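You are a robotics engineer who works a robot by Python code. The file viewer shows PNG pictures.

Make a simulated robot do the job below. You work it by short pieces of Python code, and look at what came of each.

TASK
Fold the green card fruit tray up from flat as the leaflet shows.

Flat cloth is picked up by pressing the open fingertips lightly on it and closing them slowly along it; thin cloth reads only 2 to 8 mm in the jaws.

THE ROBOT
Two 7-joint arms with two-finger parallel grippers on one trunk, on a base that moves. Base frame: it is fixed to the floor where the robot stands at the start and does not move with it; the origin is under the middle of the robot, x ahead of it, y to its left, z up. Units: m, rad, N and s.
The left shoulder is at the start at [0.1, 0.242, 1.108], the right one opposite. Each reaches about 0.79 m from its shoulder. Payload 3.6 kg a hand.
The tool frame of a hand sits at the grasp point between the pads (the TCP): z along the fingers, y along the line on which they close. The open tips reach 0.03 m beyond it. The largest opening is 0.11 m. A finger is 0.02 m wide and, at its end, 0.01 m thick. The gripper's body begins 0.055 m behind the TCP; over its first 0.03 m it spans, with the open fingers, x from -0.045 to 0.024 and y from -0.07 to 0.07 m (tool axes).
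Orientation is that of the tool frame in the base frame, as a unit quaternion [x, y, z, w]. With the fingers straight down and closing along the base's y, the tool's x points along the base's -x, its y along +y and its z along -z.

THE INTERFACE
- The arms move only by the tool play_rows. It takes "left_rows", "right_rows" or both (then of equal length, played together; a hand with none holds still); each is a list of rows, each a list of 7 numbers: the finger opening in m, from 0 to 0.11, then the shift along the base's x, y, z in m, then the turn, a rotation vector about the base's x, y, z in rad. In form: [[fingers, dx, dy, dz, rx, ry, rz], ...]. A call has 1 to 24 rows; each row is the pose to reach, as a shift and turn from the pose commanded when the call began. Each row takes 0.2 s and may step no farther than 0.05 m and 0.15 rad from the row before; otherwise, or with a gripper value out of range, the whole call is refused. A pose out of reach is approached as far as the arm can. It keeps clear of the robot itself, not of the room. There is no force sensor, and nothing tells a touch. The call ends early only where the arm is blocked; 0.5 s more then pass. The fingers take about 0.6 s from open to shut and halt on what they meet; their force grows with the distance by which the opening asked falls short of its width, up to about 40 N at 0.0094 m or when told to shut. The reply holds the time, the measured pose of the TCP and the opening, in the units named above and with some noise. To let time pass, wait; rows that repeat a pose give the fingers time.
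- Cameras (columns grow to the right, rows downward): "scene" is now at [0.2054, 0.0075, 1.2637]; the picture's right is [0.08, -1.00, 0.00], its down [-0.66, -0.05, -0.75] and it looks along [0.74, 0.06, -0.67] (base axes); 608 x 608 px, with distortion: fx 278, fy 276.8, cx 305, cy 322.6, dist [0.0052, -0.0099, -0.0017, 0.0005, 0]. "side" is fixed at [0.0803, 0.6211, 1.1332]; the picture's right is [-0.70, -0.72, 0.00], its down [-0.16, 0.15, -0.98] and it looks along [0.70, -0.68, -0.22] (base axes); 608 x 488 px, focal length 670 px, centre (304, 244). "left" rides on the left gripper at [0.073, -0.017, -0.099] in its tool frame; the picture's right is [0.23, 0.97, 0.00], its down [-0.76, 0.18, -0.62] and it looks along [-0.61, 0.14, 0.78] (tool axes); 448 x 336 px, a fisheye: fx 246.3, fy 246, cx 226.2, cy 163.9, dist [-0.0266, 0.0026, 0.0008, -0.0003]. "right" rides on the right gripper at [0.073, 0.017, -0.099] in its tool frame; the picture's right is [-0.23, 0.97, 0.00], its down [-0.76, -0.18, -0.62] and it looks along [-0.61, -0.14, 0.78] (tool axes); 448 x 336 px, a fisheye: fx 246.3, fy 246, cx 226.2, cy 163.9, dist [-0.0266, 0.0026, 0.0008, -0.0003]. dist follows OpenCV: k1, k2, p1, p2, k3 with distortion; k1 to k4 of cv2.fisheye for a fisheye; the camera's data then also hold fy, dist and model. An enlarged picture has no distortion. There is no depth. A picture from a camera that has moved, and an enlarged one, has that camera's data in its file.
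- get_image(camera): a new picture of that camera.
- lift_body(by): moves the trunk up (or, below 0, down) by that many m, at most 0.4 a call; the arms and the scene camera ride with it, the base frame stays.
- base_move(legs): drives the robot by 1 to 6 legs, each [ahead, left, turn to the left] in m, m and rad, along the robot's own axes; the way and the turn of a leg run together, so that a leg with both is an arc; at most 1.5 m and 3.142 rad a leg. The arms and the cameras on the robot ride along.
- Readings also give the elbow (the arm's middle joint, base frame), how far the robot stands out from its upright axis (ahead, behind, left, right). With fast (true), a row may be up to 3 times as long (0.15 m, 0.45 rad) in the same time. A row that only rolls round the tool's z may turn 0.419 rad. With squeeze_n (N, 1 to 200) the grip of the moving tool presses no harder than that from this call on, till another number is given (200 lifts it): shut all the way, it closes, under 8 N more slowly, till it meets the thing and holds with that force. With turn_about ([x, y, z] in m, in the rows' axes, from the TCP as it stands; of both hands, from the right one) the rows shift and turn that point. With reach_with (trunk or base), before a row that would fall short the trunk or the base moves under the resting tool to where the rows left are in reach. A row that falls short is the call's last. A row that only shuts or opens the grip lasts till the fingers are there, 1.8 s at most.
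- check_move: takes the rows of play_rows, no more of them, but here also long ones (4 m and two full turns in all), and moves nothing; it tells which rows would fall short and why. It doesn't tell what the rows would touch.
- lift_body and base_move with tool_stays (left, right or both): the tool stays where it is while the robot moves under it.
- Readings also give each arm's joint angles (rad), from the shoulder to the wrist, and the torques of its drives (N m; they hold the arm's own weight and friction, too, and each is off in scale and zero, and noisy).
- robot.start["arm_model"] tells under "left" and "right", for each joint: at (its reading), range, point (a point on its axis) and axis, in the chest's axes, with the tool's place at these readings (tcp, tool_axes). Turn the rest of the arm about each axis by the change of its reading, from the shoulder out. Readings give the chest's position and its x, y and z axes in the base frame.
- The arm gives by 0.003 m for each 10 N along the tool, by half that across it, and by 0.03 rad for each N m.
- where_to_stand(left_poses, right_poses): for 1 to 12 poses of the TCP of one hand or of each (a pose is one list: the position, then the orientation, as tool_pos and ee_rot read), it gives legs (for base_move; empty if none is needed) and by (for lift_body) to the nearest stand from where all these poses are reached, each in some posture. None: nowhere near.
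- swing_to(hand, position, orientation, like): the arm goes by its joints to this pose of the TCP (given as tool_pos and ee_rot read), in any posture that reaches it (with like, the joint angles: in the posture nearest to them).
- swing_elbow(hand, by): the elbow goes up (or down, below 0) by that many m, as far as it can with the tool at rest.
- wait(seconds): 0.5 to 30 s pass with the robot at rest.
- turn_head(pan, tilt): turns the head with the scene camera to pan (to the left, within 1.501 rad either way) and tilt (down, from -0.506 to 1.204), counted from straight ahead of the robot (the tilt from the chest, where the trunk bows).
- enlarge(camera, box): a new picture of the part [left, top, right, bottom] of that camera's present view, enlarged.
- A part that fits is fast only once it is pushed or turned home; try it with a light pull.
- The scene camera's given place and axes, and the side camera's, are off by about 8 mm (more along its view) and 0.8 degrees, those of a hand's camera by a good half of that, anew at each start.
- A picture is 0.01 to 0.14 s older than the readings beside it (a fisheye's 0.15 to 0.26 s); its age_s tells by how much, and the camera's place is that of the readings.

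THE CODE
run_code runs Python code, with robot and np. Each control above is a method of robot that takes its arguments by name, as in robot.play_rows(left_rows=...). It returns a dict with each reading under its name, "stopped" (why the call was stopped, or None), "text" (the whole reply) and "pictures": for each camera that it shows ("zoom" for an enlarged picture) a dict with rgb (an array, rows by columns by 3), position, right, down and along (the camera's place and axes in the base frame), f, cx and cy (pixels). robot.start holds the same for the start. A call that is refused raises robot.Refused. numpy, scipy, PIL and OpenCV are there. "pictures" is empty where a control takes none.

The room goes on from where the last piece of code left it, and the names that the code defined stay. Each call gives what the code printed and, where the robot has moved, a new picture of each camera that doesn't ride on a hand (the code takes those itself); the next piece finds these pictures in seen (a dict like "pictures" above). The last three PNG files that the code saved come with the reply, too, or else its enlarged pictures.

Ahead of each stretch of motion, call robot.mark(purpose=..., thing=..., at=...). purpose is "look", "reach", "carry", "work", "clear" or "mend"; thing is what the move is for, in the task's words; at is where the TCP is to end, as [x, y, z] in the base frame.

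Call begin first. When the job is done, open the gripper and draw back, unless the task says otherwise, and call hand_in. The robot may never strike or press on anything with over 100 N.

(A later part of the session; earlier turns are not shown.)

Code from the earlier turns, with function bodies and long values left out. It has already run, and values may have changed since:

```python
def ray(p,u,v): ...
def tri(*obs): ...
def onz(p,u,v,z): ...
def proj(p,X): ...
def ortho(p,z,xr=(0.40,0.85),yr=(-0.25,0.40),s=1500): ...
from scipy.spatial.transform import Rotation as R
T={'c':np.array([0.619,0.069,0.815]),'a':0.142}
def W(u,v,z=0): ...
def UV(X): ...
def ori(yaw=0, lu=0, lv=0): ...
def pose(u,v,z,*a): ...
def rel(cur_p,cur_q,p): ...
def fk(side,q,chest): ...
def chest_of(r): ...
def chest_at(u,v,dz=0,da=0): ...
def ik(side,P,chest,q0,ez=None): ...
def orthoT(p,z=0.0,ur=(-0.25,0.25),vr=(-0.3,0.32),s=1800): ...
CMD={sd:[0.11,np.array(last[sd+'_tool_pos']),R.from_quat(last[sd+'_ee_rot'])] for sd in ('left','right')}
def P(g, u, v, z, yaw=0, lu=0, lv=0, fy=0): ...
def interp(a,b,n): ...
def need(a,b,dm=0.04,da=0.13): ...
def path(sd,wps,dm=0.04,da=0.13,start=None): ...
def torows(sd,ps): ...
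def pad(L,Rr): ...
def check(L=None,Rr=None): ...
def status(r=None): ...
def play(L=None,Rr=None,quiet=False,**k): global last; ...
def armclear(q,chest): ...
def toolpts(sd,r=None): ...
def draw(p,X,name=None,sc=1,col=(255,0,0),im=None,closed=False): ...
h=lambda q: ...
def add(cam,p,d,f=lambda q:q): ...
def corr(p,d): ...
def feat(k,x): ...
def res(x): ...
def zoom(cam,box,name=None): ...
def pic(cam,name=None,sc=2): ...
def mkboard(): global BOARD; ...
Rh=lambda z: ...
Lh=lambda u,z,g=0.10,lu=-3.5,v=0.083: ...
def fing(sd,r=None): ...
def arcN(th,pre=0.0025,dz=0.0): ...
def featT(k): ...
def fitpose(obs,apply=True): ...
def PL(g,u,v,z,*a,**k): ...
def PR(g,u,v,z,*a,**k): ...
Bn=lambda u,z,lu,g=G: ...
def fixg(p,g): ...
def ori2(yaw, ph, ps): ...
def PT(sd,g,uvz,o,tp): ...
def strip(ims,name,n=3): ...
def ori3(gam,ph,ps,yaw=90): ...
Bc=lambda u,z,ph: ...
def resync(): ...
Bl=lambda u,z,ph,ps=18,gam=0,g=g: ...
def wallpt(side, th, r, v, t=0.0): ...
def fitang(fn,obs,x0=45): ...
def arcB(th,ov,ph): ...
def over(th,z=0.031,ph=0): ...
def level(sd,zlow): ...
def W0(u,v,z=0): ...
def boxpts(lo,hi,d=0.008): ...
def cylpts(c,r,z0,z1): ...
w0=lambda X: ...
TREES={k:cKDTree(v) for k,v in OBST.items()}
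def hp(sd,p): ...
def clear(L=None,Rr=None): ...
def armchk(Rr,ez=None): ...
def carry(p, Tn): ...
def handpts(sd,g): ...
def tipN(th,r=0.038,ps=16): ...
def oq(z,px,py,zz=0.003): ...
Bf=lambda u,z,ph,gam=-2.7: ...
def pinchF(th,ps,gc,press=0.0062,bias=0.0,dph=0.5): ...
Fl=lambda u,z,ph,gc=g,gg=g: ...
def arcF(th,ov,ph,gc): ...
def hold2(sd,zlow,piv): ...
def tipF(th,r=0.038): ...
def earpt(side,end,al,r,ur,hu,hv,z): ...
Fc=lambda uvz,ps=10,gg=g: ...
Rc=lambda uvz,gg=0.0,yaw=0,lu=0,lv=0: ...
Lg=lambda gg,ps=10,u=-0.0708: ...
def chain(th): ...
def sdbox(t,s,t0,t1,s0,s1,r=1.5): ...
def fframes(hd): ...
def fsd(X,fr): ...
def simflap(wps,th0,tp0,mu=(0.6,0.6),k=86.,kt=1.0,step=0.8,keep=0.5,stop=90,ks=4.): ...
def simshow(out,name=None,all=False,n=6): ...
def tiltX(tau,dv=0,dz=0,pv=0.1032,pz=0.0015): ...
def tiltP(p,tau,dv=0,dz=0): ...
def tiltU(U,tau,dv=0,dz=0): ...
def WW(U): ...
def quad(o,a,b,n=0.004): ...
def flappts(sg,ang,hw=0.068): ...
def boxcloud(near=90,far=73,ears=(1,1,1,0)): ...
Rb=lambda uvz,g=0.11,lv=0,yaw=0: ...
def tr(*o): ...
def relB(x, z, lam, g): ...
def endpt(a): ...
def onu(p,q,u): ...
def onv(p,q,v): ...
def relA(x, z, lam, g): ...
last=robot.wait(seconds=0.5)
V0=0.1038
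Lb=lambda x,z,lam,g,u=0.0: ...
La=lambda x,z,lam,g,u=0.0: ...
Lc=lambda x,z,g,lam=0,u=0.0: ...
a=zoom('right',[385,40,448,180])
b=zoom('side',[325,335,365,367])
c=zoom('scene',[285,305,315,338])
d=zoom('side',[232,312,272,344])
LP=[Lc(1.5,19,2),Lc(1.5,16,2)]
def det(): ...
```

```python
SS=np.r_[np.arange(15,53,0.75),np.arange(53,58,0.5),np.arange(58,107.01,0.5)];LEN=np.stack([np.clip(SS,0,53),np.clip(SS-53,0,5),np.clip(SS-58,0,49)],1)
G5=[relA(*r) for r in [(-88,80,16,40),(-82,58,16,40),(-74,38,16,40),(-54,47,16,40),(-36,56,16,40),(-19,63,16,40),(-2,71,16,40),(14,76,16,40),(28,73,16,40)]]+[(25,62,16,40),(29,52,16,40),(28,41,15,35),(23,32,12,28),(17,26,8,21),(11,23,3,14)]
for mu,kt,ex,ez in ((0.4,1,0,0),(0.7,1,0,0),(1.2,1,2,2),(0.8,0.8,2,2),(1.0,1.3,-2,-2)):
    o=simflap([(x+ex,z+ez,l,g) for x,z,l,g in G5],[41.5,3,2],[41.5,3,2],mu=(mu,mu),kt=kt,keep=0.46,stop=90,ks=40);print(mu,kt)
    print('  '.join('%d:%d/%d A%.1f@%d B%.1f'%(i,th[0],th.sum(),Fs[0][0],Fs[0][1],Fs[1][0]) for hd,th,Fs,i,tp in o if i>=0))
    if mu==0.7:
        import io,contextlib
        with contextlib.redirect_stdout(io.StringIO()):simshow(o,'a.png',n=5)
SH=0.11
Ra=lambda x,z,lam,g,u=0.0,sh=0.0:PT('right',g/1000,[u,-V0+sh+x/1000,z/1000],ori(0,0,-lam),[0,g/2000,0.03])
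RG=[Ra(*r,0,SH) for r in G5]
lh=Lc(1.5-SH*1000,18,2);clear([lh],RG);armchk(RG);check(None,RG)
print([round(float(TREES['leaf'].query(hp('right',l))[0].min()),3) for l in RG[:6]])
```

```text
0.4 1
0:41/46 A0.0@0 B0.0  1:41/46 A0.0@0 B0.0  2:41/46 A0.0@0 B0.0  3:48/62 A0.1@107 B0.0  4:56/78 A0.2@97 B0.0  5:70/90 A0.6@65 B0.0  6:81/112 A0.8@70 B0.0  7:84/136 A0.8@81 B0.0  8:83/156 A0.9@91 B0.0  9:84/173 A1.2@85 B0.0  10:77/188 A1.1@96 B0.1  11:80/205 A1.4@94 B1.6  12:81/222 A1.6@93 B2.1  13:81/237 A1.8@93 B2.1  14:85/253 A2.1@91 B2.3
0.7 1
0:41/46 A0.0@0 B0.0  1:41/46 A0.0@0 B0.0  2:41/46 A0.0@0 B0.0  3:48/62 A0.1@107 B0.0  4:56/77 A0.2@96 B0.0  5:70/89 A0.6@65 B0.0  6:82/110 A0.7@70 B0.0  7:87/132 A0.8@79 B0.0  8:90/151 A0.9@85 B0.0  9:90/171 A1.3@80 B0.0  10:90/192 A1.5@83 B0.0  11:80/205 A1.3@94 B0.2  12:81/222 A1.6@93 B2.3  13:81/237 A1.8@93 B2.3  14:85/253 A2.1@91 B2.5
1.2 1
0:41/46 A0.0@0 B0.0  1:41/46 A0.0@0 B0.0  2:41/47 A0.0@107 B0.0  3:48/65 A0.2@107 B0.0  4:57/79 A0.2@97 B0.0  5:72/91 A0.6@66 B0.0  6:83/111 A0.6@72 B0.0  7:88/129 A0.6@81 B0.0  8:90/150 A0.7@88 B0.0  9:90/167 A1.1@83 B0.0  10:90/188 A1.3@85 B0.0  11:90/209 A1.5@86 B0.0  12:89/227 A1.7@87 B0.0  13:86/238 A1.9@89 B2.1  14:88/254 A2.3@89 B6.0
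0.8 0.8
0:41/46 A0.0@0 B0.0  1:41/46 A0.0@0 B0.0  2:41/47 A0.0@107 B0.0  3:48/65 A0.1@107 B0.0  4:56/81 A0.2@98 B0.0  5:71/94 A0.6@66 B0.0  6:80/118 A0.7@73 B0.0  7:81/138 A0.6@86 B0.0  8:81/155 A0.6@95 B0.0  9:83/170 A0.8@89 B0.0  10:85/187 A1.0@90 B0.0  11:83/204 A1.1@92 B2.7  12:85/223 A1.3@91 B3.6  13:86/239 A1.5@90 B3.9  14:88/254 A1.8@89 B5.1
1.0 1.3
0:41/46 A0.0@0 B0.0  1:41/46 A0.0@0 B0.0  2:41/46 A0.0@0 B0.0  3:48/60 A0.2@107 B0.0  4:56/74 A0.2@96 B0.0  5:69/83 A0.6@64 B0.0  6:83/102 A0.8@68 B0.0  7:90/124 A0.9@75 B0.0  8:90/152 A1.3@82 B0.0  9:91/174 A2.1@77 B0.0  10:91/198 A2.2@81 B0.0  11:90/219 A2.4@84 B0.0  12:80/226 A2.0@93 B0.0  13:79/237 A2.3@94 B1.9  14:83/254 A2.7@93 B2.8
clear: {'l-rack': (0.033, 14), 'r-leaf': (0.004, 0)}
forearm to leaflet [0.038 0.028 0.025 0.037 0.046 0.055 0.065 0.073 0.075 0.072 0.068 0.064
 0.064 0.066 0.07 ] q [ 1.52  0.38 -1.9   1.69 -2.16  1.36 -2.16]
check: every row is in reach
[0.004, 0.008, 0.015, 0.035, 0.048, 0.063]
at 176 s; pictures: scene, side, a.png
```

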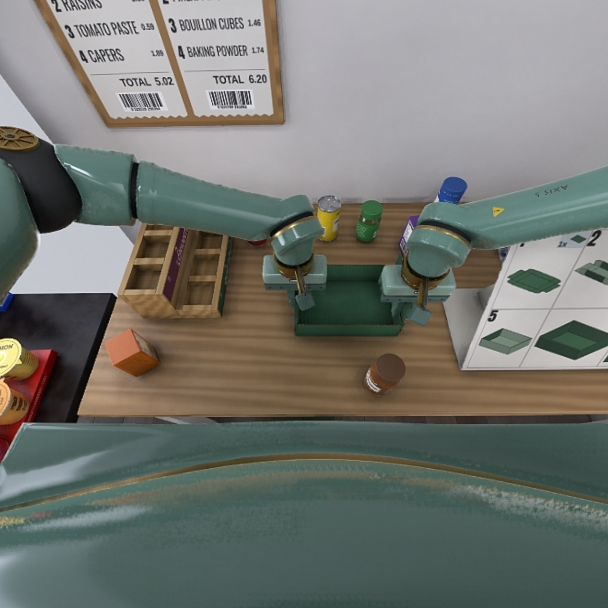

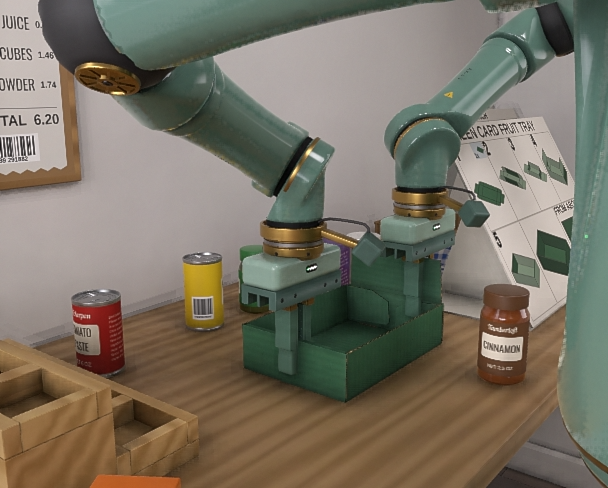

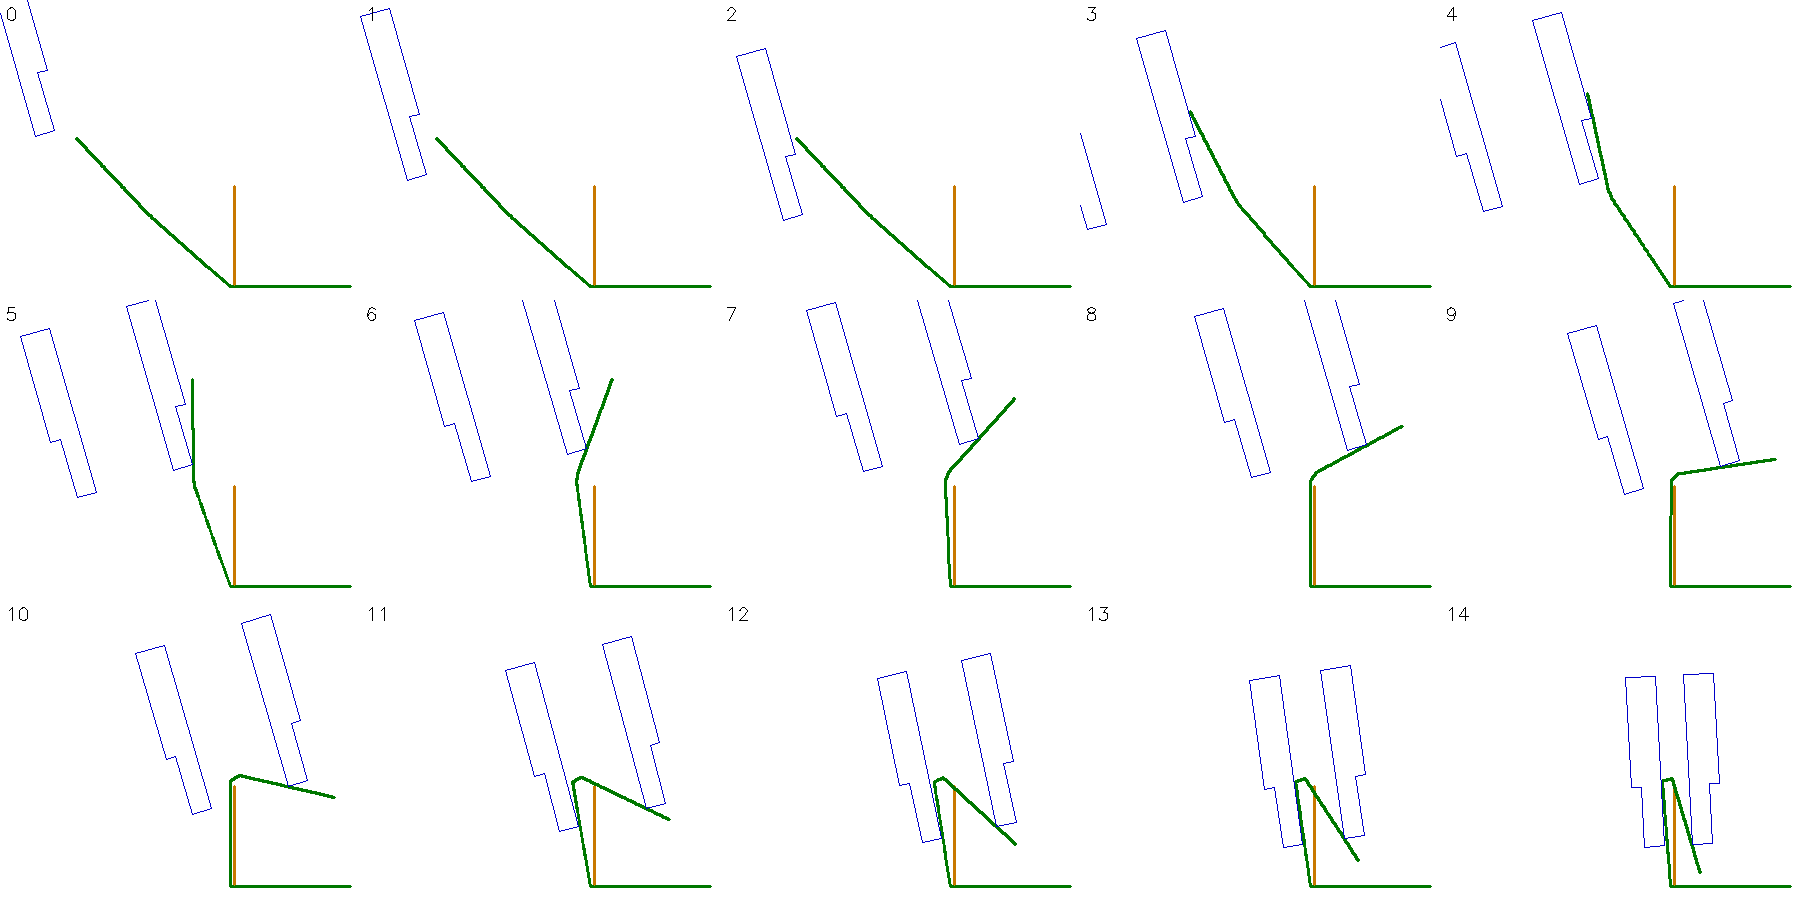

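```python
SH=0.12
G5=[relA(*r) for r in [(-89,80,4,30),(-87,58,4,30),(-82,37,4,30),(-61,47,6,30),(-40,56,9,34),(-20,63,12,38),(-2,71,15,38),(14,76,17,38),(28,73,18,38)]]+[(25,62,18,38),(29,52,18,38),(28,41,16,34),(23,32,12,27),(17,26,8,20),(11,23,3,13)]
for mu,kt,ex,ez in ((0.4,1,0,0),(0.7,1,0,0),(1.3,1,2,2),(0.8,0.8,2,2),(1.0,1.3,-2,-2)):
    o=simflap([(x+ex,z+ez,l,g) for x,z,l,g in G5],[41.5,3,2],[41.5,3,2],mu=(mu,mu),kt=kt,keep=0.46,stop=90,ks=40);print(mu,kt)
    print('  '.join('%d:%d/%d A%.1f@%d B%.1f'%(i,th[0],th.sum(),Fs[0][0],Fs[0][1],Fs[1][0]) for hd,th,Fs,i,tp in o if i>=0))
def armchk2(Rr,off=1.205):
    q=np.array(last['right_joint angles']);ch=chest_of(last);out=[]
    for p in Rr:
        q,e,er,pts=ik('right',np.r_[p[1],p[2].as_quat()],ch,q,off+0.55*(p[1][2]-0.853));out.append(armclear(q,ch).min())
    print('forearm to leaflet',np.round(out,3))
RG=[Ra(*r,-0.005,SH) for r in G5]
lh=Lc(1.5-SH*1000,18,2);clear([lh],RG);armchk(RG);armchk2(RG)
# release, lift and shift
cc=CMD['right'];print(UV(cc[1]))
Rm=lambda c,z,g,u,sh,lam=0:PT('right',g/1000,[u,-V0+sh+c/1000,z/1000],ori(0,0,-lam),[0,0,0.03])
shs=np.array([0.005,0.02,0.043,0.07,0.095,0.113,0.12]);c0=-1.7
RS=[Rm(c,z,g,u,sh,l) for (c,z,g,u,l),sh in zip([(-6,50,56,-0.033,0),(-19,72,72,-0.029,0),(-40,90,72,-0.023,1),(-65,101,58,-0.017,2),(-88,103,42,-0.011,3),(-106,97,30,-0.007,4),(-113,86,30,-0.005,4)],shs)]
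LS=[Lc(1.5-sh*1000,18.5,2) for sh in shs];LS[-1]=Lc(1.5-SH*1000,17,2)
clear(LS,RS);armchk(RS);check(LS,RS);print(np.round([UV(r[1]) for r in RS],3))
```

```text
0.4 1
0:41/46 A0.0@0 B0.0  1:41/46 A0.0@0 B0.0  2:41/46 A0.0@0 B0.0  3:49/63 A0.1@107 B0.0  4:55/79 A0.2@106 B0.0  5:69/90 A0.6@65 B0.0  6:81/112 A0.8@71 B0.0  7:84/136 A0.8@81 B0.0  8:83/156 A0.9@90 B0.0  9:85/172 A1.2@85 B0.0  10:80/189 A1.2@93 B0.2  11:82/207 A1.4@93 B0.8  12:83/224 A1.6@92 B2.3  13:84/239 A1.8@91 B3.1  14:86/255 A2.1@90 B2.4
0.7 1
0:41/46 A0.0@0 B0.0  1:41/46 A0.0@0 B0.0  2:41/46 A0.0@0 B0.0  3:48/63 A0.2@107 B0.0  4:55/79 A0.2@106 B0.0  5:69/90 A0.6@65 B0.0  6:82/110 A0.7@70 B0.0  7:87/131 A0.8@79 B0.0  8:90/151 A0.9@85 B0.0  9:90/171 A1.3@80 B0.0  10:90/192 A1.5@83 B0.0  11:82/207 A1.4@92 B0.2  12:83/224 A1.6@92 B2.3  13:84/239 A1.8@91 B2.9  14:86/255 A2.1@90 B2.6
1.3 1
0:41/46 A0.0@0 B0.0  1:41/46 A0.0@0 B0.0  2:41/46 A0.0@0 B0.0  3:48/66 A0.2@107 B0.0  4:57/80 A0.2@106 B0.0  5:70/92 A0.6@67 B0.0  6:83/111 A0.6@72 B0.0  7:89/128 A0.6@81 B0.0  8:90/150 A0.8@88 B0.0  9:90/167 A1.2@82 B0.0  10:90/188 A1.4@85 B0.0  11:90/209 A1.6@86 B0.0  12:90/227 A1.8@87 B0.0  13:89/242 A1.9@88 B1.5  14:91/257 A2.3@87 B7.8
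0.8 0.8
0:41/46 A0.0@0 B0.0  1:41/46 A0.0@0 B0.0  2:41/46 A0.0@0 B0.0  3:48/66 A0.1@107 B0.0  4:55/82 A0.2@99 B0.0  5:70/95 A0.6@67 B0.0  6:80/118 A0.7@73 B0.0  7:81/138 A0.6@86 B0.0  8:81/155 A0.6@95 B0.0  9:83/170 A0.8@89 B0.0  10:85/187 A1.0@89 B0.0  11:85/205 A1.2@90 B1.5  12:87/225 A1.4@89 B3.7  13:89/242 A1.6@88 B3.8  14:91/257 A1.9@88 B7.9
1.0 1.3
0:41/46 A0.0@0 B0.0  1:41/46 A0.0@0 B0.0  2:41/46 A0.0@0 B0.0  3:48/60 A0.2@107 B0.0  4:56/75 A0.2@107 B0.0  5:67/87 A0.8@66 B0.0  6:82/103 A0.8@68 B0.0  7:90/124 A0.9@75 B0.0  8:90/152 A1.3@82 B0.0  9:91/174 A2.1@76 B0.0  10:91/198 A2.3@80 B0.0  11:90/219 A2.4@84 B0.0  12:80/226 A2.0@93 B0.0  13:80/239 A2.3@94 B1.7  14:84/255 A2.7@92 B2.7
clear: {'l-rack': (0.023, 14), 'r-leaf': (0.034, 0)}
forearm to leaflet [0.072 0.059 0.051 0.058 0.063 0.067 0.072 0.075 0.076 0.073 0.069 0.067
 0.068 0.07  0.075] q [ 1.52  0.35 -1.91  1.69 -2.16  1.36 -2.13]
forearm to leaflet [0.082 0.069 0.059 0.07  0.077 0.082 0.088 0.094 0.096 0.095 0.091 0.09
 0.094 0.098 0.106]
[-0.0343 -0.1054  0.0625]
clear: {'r-leaf': (0.035, 5), 'l-rack': (0.023, 6)}
forearm to leaflet [0.072 0.081 0.089 0.094 0.093 0.086 0.078] q [ 1.61  0.76 -1.83  1.94 -2.13  1.47 -2.36]
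check: every row is in reach
[[-0.033 -0.105  0.08 ]
 [-0.029 -0.103  0.102]
 [-0.023 -0.101  0.12 ]
 [-0.017 -0.1    0.131]
 [-0.011 -0.098  0.133]
 [-0.007 -0.099  0.127]
 [-0.005 -0.099  0.116]]
at 176 s; pictures: scene, side
```

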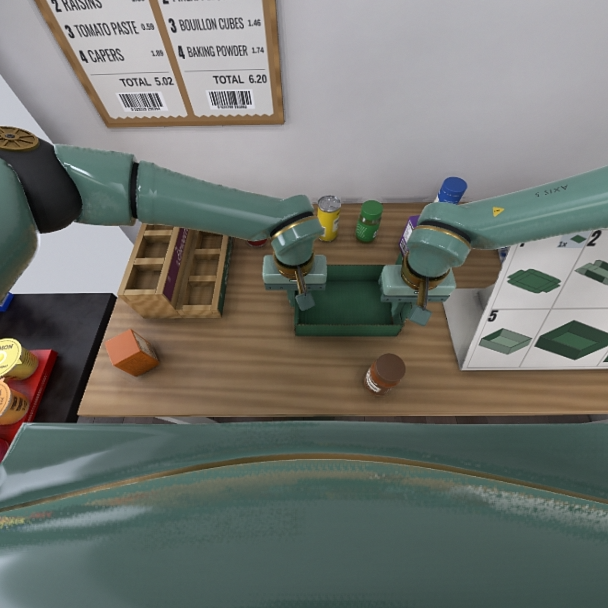

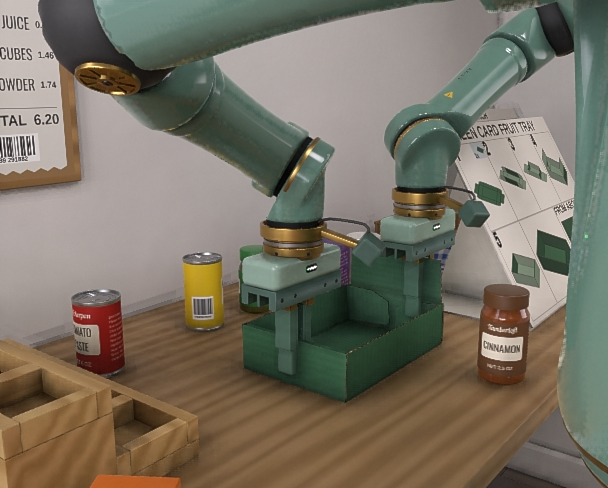

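```python
robot.mark(purpose='reach',thing='right inner wall of the tray',at=[float(x) for x in RS[-1][1]])
play(None,[fixg(CMD['right'],0.036)],quiet=True,squeeze_n=200)
play(LS,RS)
T['c']=W(0,SH,0);mkboard()
p1=zoom('scene',[220,235,410,355],'a.png')
p2=zoom('side',[130,260,450,460],'b.png')
p3=pic('right','c.png')
Tp=[[-0.0711,-0.102,0.002],[-0.0711,0.102,0.002],[-0.0711,-0.102,0.053],[-0.0711,0.102,0.053],[0.0711,0.102,0.053],[0.0711,-0.102,0.053],[0.0372,-0.1003,0.0025],[-0.0372,-0.1003,0.0025]]
for p,n,sc in ((p1,'a.png',2),(p2,'b.png',2),(p3,'c.png',2)):draw(p,WW(Tp),n,sc)
```

```text
left tip [-0.0016  0.2249  0.0174] err mm [-1.8  2.6  0.4] rot [ 0.    -0.004  0.004] gap 0.0067 elb [-0.1   0.46  0.38] 
   q [1.613, 0.557, -2.051, 1.799, -2.124, 1.276, -2.187] tq [14.82, -0.33, 5.81, 1.05, 0.11, 0.21, -0.04]
right tip [-0.0055 -0.0965  0.0859] err mm [-0.6  0.5 -0.1] rot [-0.006 -0.001  0.002] gap 0.0305 elb [-0.12 -0.35  0.43] 
   q [1.827, 0.693, -2.103, 1.951, -1.953, 1.248, -2.255] tq [13.23, -0.17, 7.2, 1.62, -0.09, 0.09, -0.1]
at 179 s; pictures: scene, side, a.png, b.png, c.png
```

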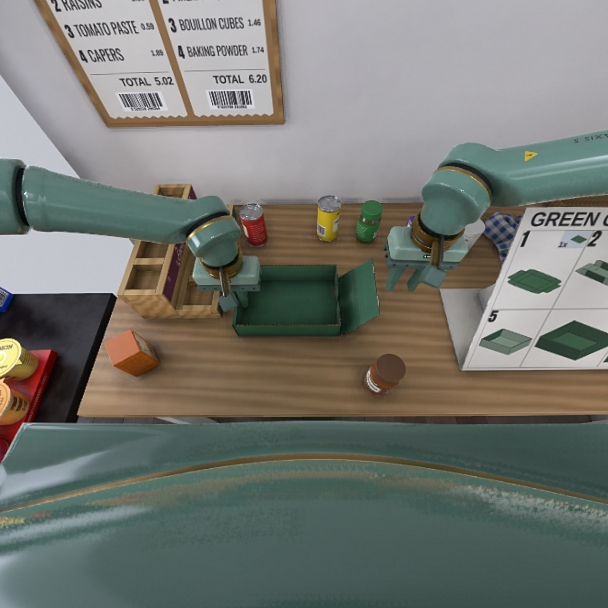

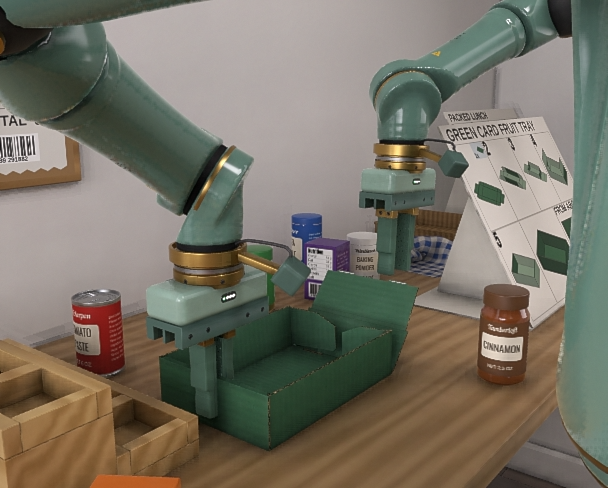

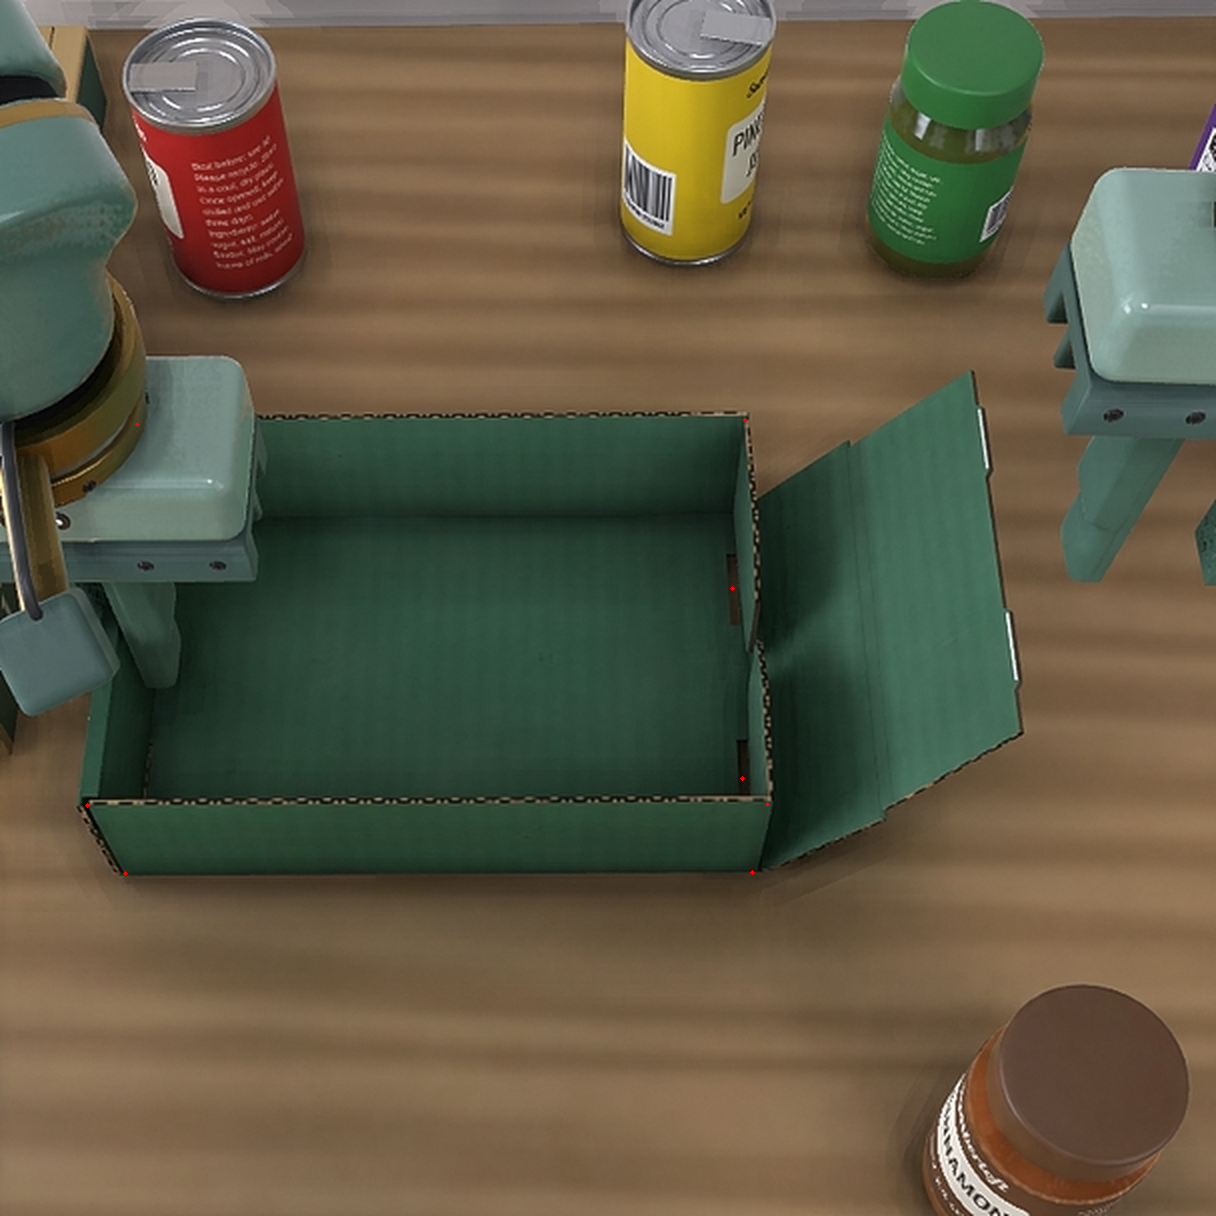

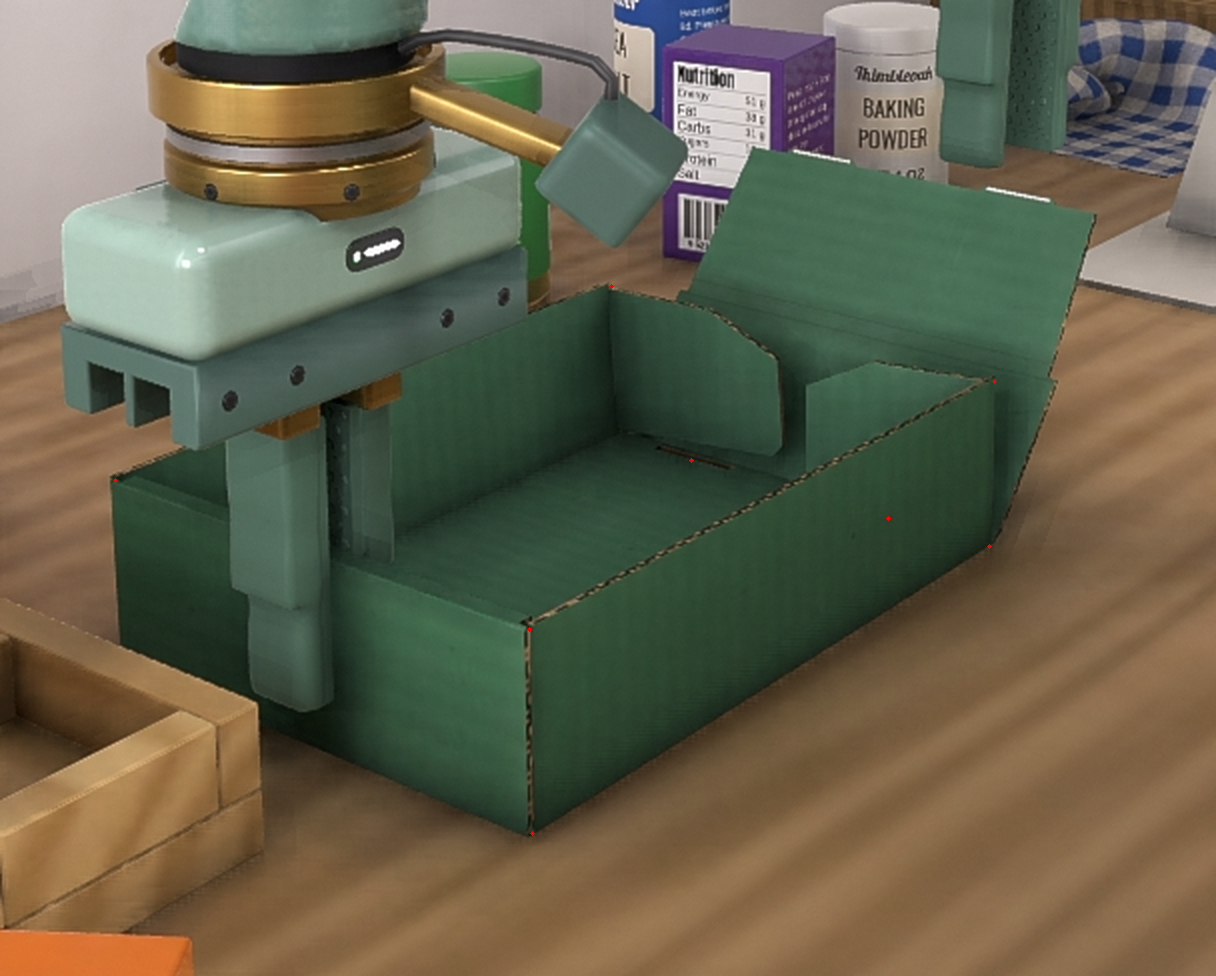

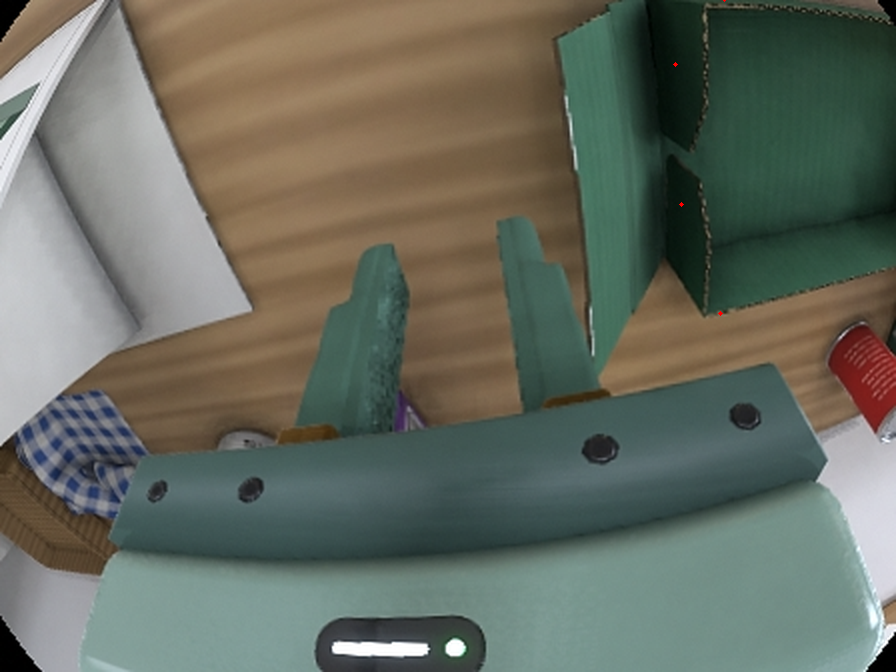

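```python
print('end near',tr((p1,*h((1022,733))),(p2,*h((1095,213)))),'end far',tr((p1,*h((973,371))),(p2,*h((753,149)))))
print('notch near',tr((p1,*h((884,820))),(p2,*h((1056,381)))),'notch far',tr((p1,*h((848,441))),(p2,*h((680,290)))))
print('near top R',tr((p1,*h((770,799))),(p2,*h((993,378)))),'far top R',tr((p1,*h((747,413))),(p2,*h((608,285)))),'near top L',tr((p1,*h((87,801))),(p2,*h((530,622)))))
print(np.round(fing('right'),4))
X=np.array(last['right_tool_pos'])+R.from_quat(last['right_ee_rot']).apply([[x,y,0.03] for x in (-0.01,0.01) for y in (0.0152,0.0252,-0.0152)])
p1=zoom('scene',[360,255,420,315]);p2=zoom('side',[360,235,430,300]);p3=pic('right')
strip([draw(p1,X)[60:],draw(p2,X)],'a.png',2);draw(p3,WW(Tp),'c.png',2);print()
```

```text
end near (array([-0.065 , -0.1711,  0.0861]), np.float64(0.0)) end far (array([ 0.0648, -0.1708,  0.0853]), np.float64(0.0001))
notch near (array([-0.0715, -0.1384,  0.0425]), np.float64(0.0001)) notch far (array([ 0.0703, -0.1376,  0.0428]), np.float64(0.0))
near top R (array([-0.0701, -0.103 ,  0.0535]), np.float64(0.0003)) far top R (array([ 0.0734, -0.1028,  0.0532]), np.float64(0.0006)) near top L (array([-0.0708,  0.1015,  0.0546]), np.float64(0.0003))
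[[ 0.0045 -0.2317  0.0849]
 [-0.0155 -0.2317  0.0849]
 [ 0.0044 -0.2013  0.0868]
 [-0.0156 -0.2013  0.0868]]
at 179 s; pictures: a.png, c.png
```

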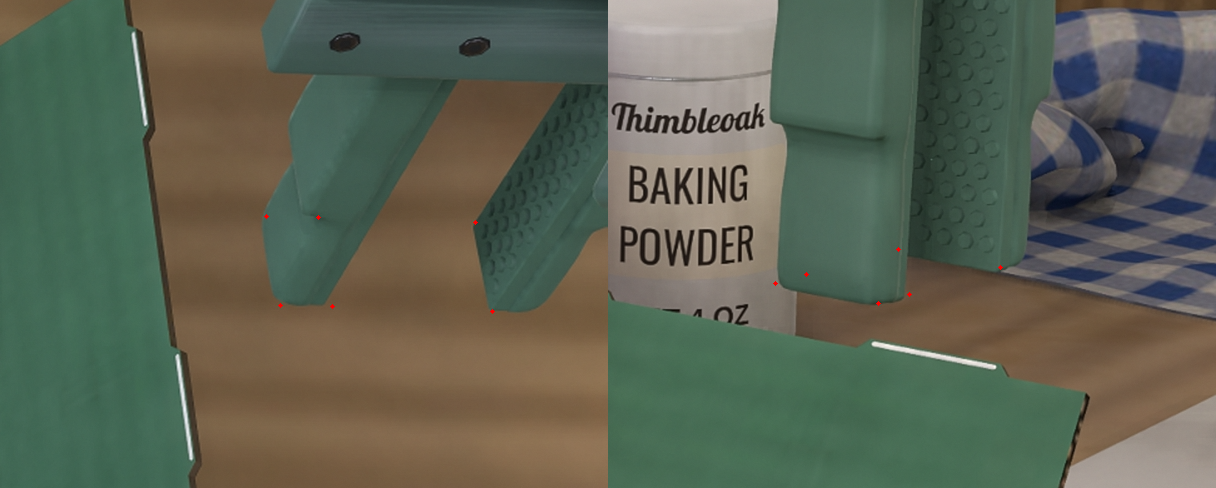

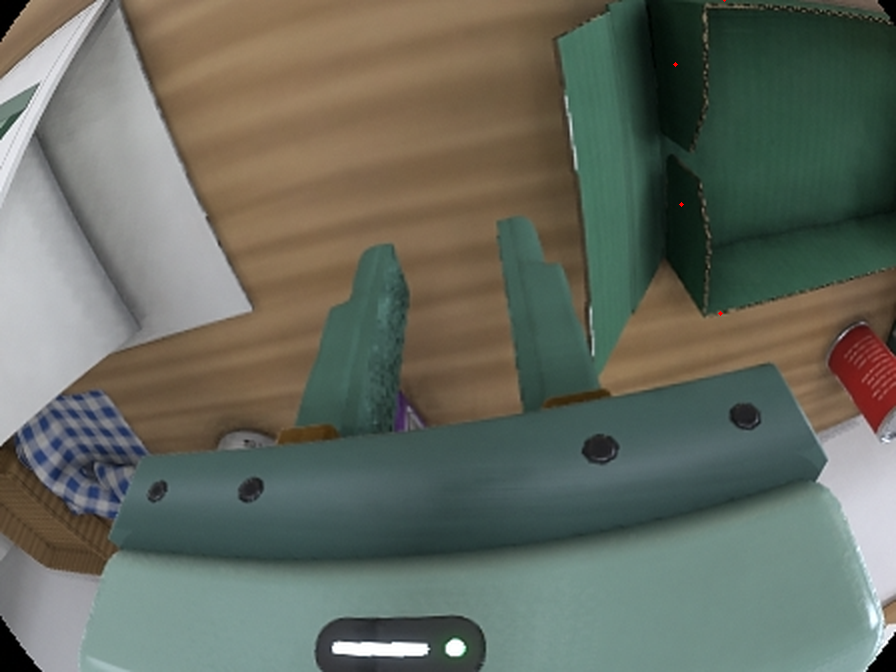

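```python
T['c']=W(0,-0.0008,0);mkboard()
G5=[relA(*r) for r in [(-86,64,4,30),(-80,43,4,30),(-59,49,6,30),(-39,57,9,34),(-20,63,12,38),(-2,71,15,38),(14,76,17,38),(28,73,18,38)]]+[(25,62,18,38),(29,52,18,38),(28,41,16,34),(23,32,12,28)]
for mu,kt,a0,ex,ez in ((0.6,1,49,0,0),(1.3,1,49,2,2),(1.0,1,42,-1,0)):
    o=simflap([(x+ex,z+ez,l,g) for x,z,l,g in G5],[a0,2,1],[a0,2,1],mu=(mu,mu),kt=kt,keep=0.46,stop=90,ks=40)
    print('  '.join('%d:%d/%d A%.1f@%d B%.1f'%(i,th[0],th.sum(),Fs[0][0],Fs[0][1],Fs[1][0]) for hd,th,Fs,i,tp in o if i>=0))
RG=[Ra(*r,u) for r,u in zip(G5,[-0.008,-0.008,-0.006,-0.003]+[0]*8)]
clear(None,RG);armchk2(RG);check(None,RG)
robot.mark(purpose='work',thing='right inner wall of the tray',at=[float(x) for x in RG[-1][1]])
play(None,RG)
print(np.round(fing('right'),4))
p1=zoom('scene',[280,250,380,350],'a.png')
p2=zoom('side',[250,270,430,415],'b.png')
p3=pic('left','c.png')
```

```text
0:49/52 A0.0@0 B0.0  1:49/52 A0.0@0 B0.0  2:53/61 A0.1@107 B0.0  3:59/76 A0.1@107 B0.0  4:69/87 A0.5@65 B0.0  5:83/107 A0.7@70 B0.0  6:89/128 A0.7@78 B0.0  7:90/151 A0.8@85 B0.0  8:90/171 A1.3@80 B0.0  9:90/192 A1.5@83 B0.0  10:82/207 A1.4@92 B0.0  11:81/222 A1.6@93 B0.8
0:49/52 A0.0@0 B0.0  1:49/52 A0.0@0 B0.0  2:53/63 A0.2@107 B0.0  3:60/78 A0.1@107 B0.0  4:71/89 A0.5@67 B0.0  5:84/108 A0.6@72 B0.0  6:90/127 A0.6@80 B0.0  7:90/149 A0.8@88 B0.0  8:91/167 A1.1@82 B0.0  9:91/188 A1.3@84 B0.0  10:90/209 A1.6@86 B0.0  11:90/228 A1.8@87 B0.0
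0:42/45 A0.0@0 B0.0  1:42/45 A0.0@0 B0.0  2:48/64 A0.2@107 B0.0  3:56/78 A0.2@106 B0.0  4:67/91 A0.8@66 B0.0  5:82/108 A0.6@70 B0.0  6:88/127 A0.7@78 B0.0  7:90/150 A0.9@84 B0.0  8:90/170 A1.4@79 B0.0  9:90/193 A1.6@82 B0.0  10:90/215 A1.7@84 B0.0  11:79/221 A1.5@93 B0.2
clear: {'l-rack': (0.023, 11), 'r-leaf': (0.036, 0)}
forearm to leaflet [0.073 0.063 0.071 0.077 0.081 0.087 0.093 0.095 0.093 0.09  0.089 0.092]
check: every row is in reach
left tip [-0.0019  0.1053  0.0174] err mm [-2.   2.2  0.4] rot [ 0.    -0.004  0.002] gap 0.0067 elb [-0.1   0.34  0.38] 
   q [1.611, 0.555, -2.051, 1.798, -2.122, 1.276, -2.187] tq [14.98, -0.08, 6.03, 0.81, 0.14, 0.13, -0.09]
right tip [-0.0014 -0.0928  0.0302] err mm [-1.4  2.   1.2] rot [-0.009 -0.001  0.001] gap 0.0283 elb [-0.08 -0.39  0.38] 
   q [1.613, 0.4, -2.019, 1.731, -1.967, 1.075, -2.075] tq [12.8, 0.53, 6.69, 1.13, -0.02, 0.21, -0.15]
[[ 0.0086 -0.1066  0.0274]
 [-0.0114 -0.1067  0.0274]
 [ 0.0086 -0.0789  0.033 ]
 [-0.0114 -0.0789  0.033 ]]
at 182 s; pictures: scene, side, a.png, b.png, c.png
```

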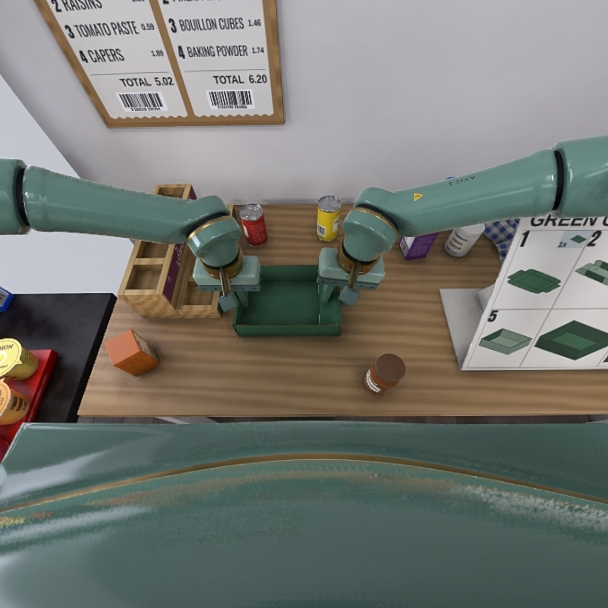

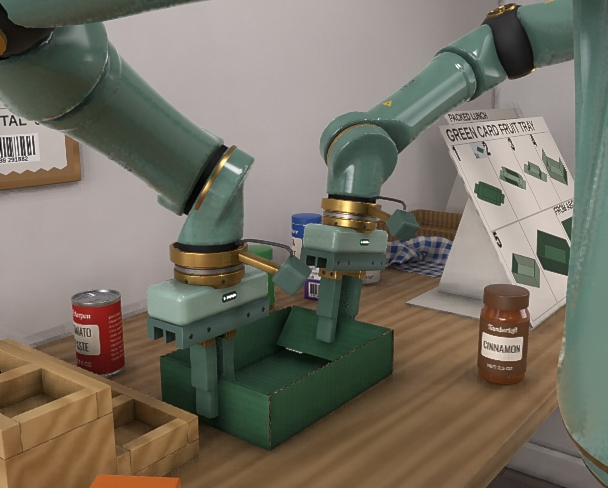

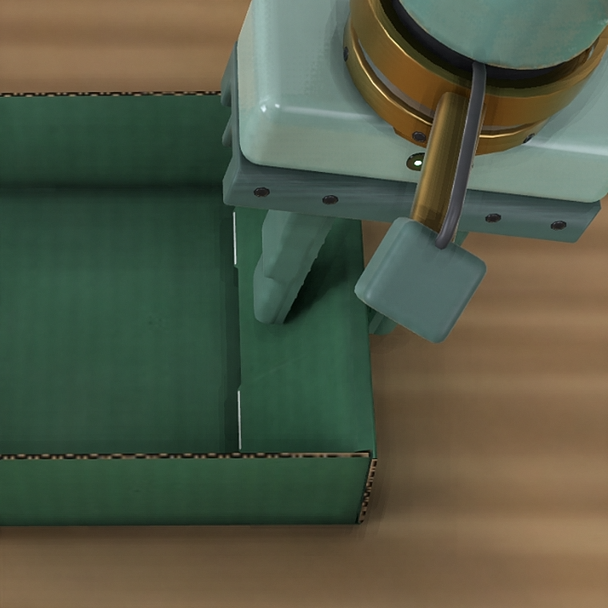

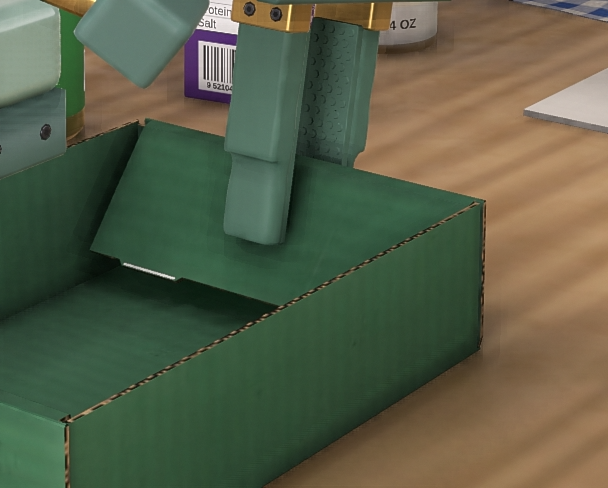

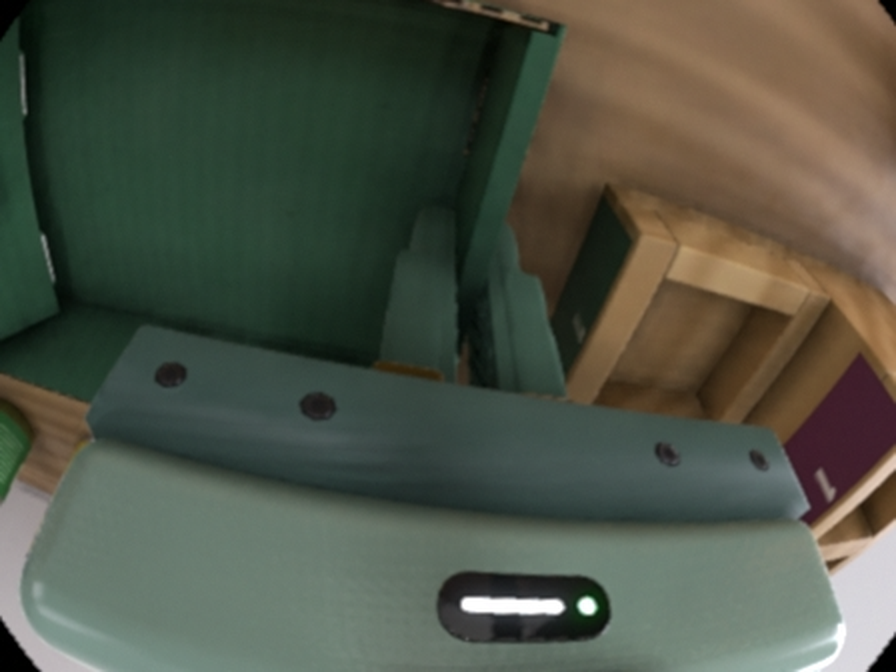

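```python
Rc2=lambda x,z,g,lam=0,u=0.0:PT('right',g/1000,[u,-V0+x/1000,z/1000],ori(0,0,-lam),[0,0,0.03])
RH=[Ra(*r) for r in [(16.5,27,8,20),(10.5,25,3,13)]]+[Rc2(1.5,25,8),Rc2(1.5,25,1)]
robot.mark(purpose='work',thing='right inner wall of the tray (press tabs into the slots)',at=[float(x) for x in Rc2(1.5,14,1)[1]])
play(None,RH,squeeze_n=9)
def detR(n='a.png'):
    a=zoom('side',[278,322,328,362]);b=zoom('side',[368,318,404,347]);c=zoom('scene',[322,305,352,338]);d=zoom('side',[280,296,320,328])
    strip([a['rgb'],b['rgb'],c['rgb'][60:],d['rgb']],n,2)
detR('a.png')
if last['right_finger_gap']<0.0085:
    play(None,[Rc2(1.5,21,1),Rc2(1.5,17,1),Rc2(1.5,14,1)]);detR('b.png')
```

```text
left tip [-0.0012  0.1025  0.0166] err mm [-1.3 -0.6 -0.4] rot [ 0.    -0.004  0.002] gap 0.0068 elb [-0.1   0.34  0.38] 
   q [1.609, 0.553, -2.049, 1.798, -2.122, 1.274, -2.187] tq [15.82, 1.38, 4.85, 0.45, -0.21, 0.69, -0.01]
right tip [-0.0003 -0.0999  0.0255] err mm [-0.3  2.4  0.5] rot [0.    0.    0.006] gap 0.0146 elb [-0.06 -0.34  0.39] 
   q [1.669, 0.262, -2.096, 1.663, -1.981, 1.23, -2.061] tq [14.22, 2.16, 5.7, 1.02, -0.22, 0.91, -0.07]
at 183 s; pictures: scene, side, a.png
```

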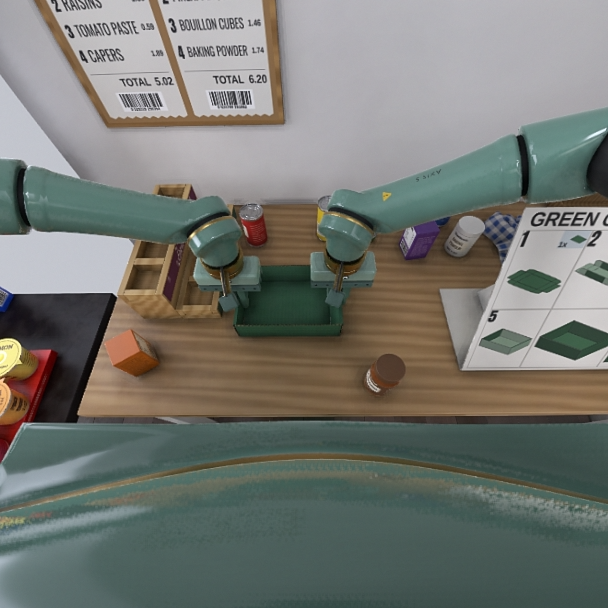

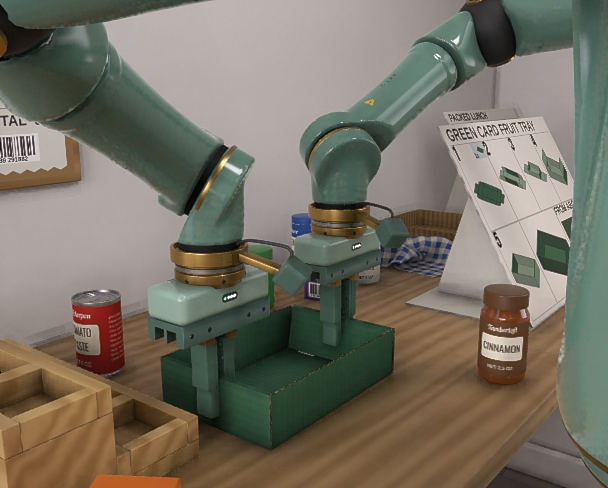

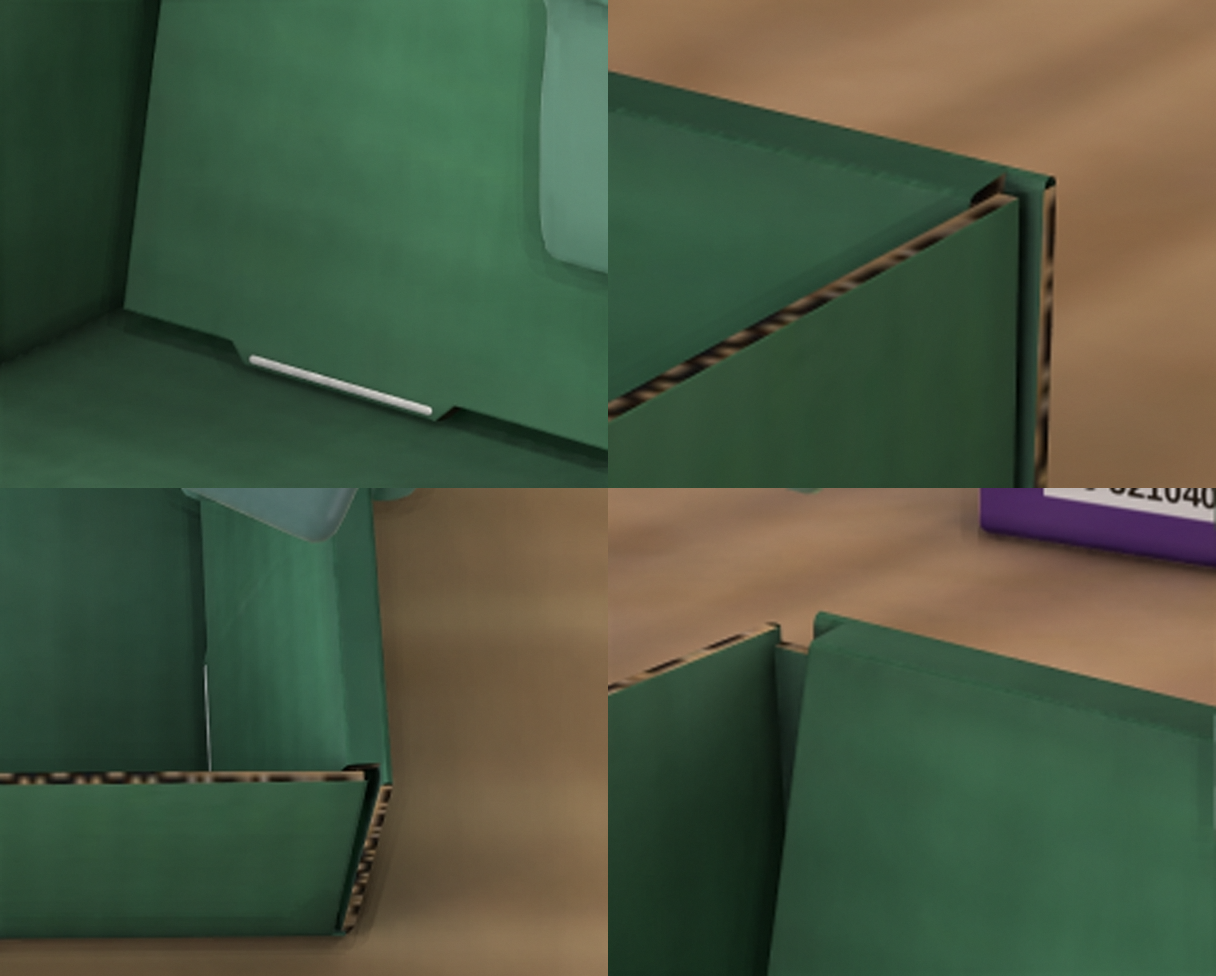

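```python
play(None,[Rc2(2,27,1),Rc2(2,27,1),Rc2(1.5,27,1)],squeeze_n=20);detR('a.png')
```

```text
left tip [-0.001   0.1028  0.0166] err mm [-1.1 -0.2 -0.4] rot [-0.004 -0.004  0.002] gap 0.0068 elb [-0.1   0.34  0.38] 
   q [1.609, 0.555, -2.049, 1.798, -2.122, 1.272, -2.189] tq [15.23, 1.37, 5.18, 0.68, 0.07, 0.57, -0.08]
right tip [-0.0001 -0.0996  0.0268] err mm [-0.1  2.5 -0.2] rot [0.004 0.    0.004] gap 0.0127 elb [-0.07 -0.34  0.39] 
   q [1.67, 0.265, -2.093, 1.667, -1.979, 1.23, -2.059] tq [14.93, 1.56, 6.0, 0.94, -0.15, 0.91, 0.01]
at 184 s; pictures: scene, side, a.png
```

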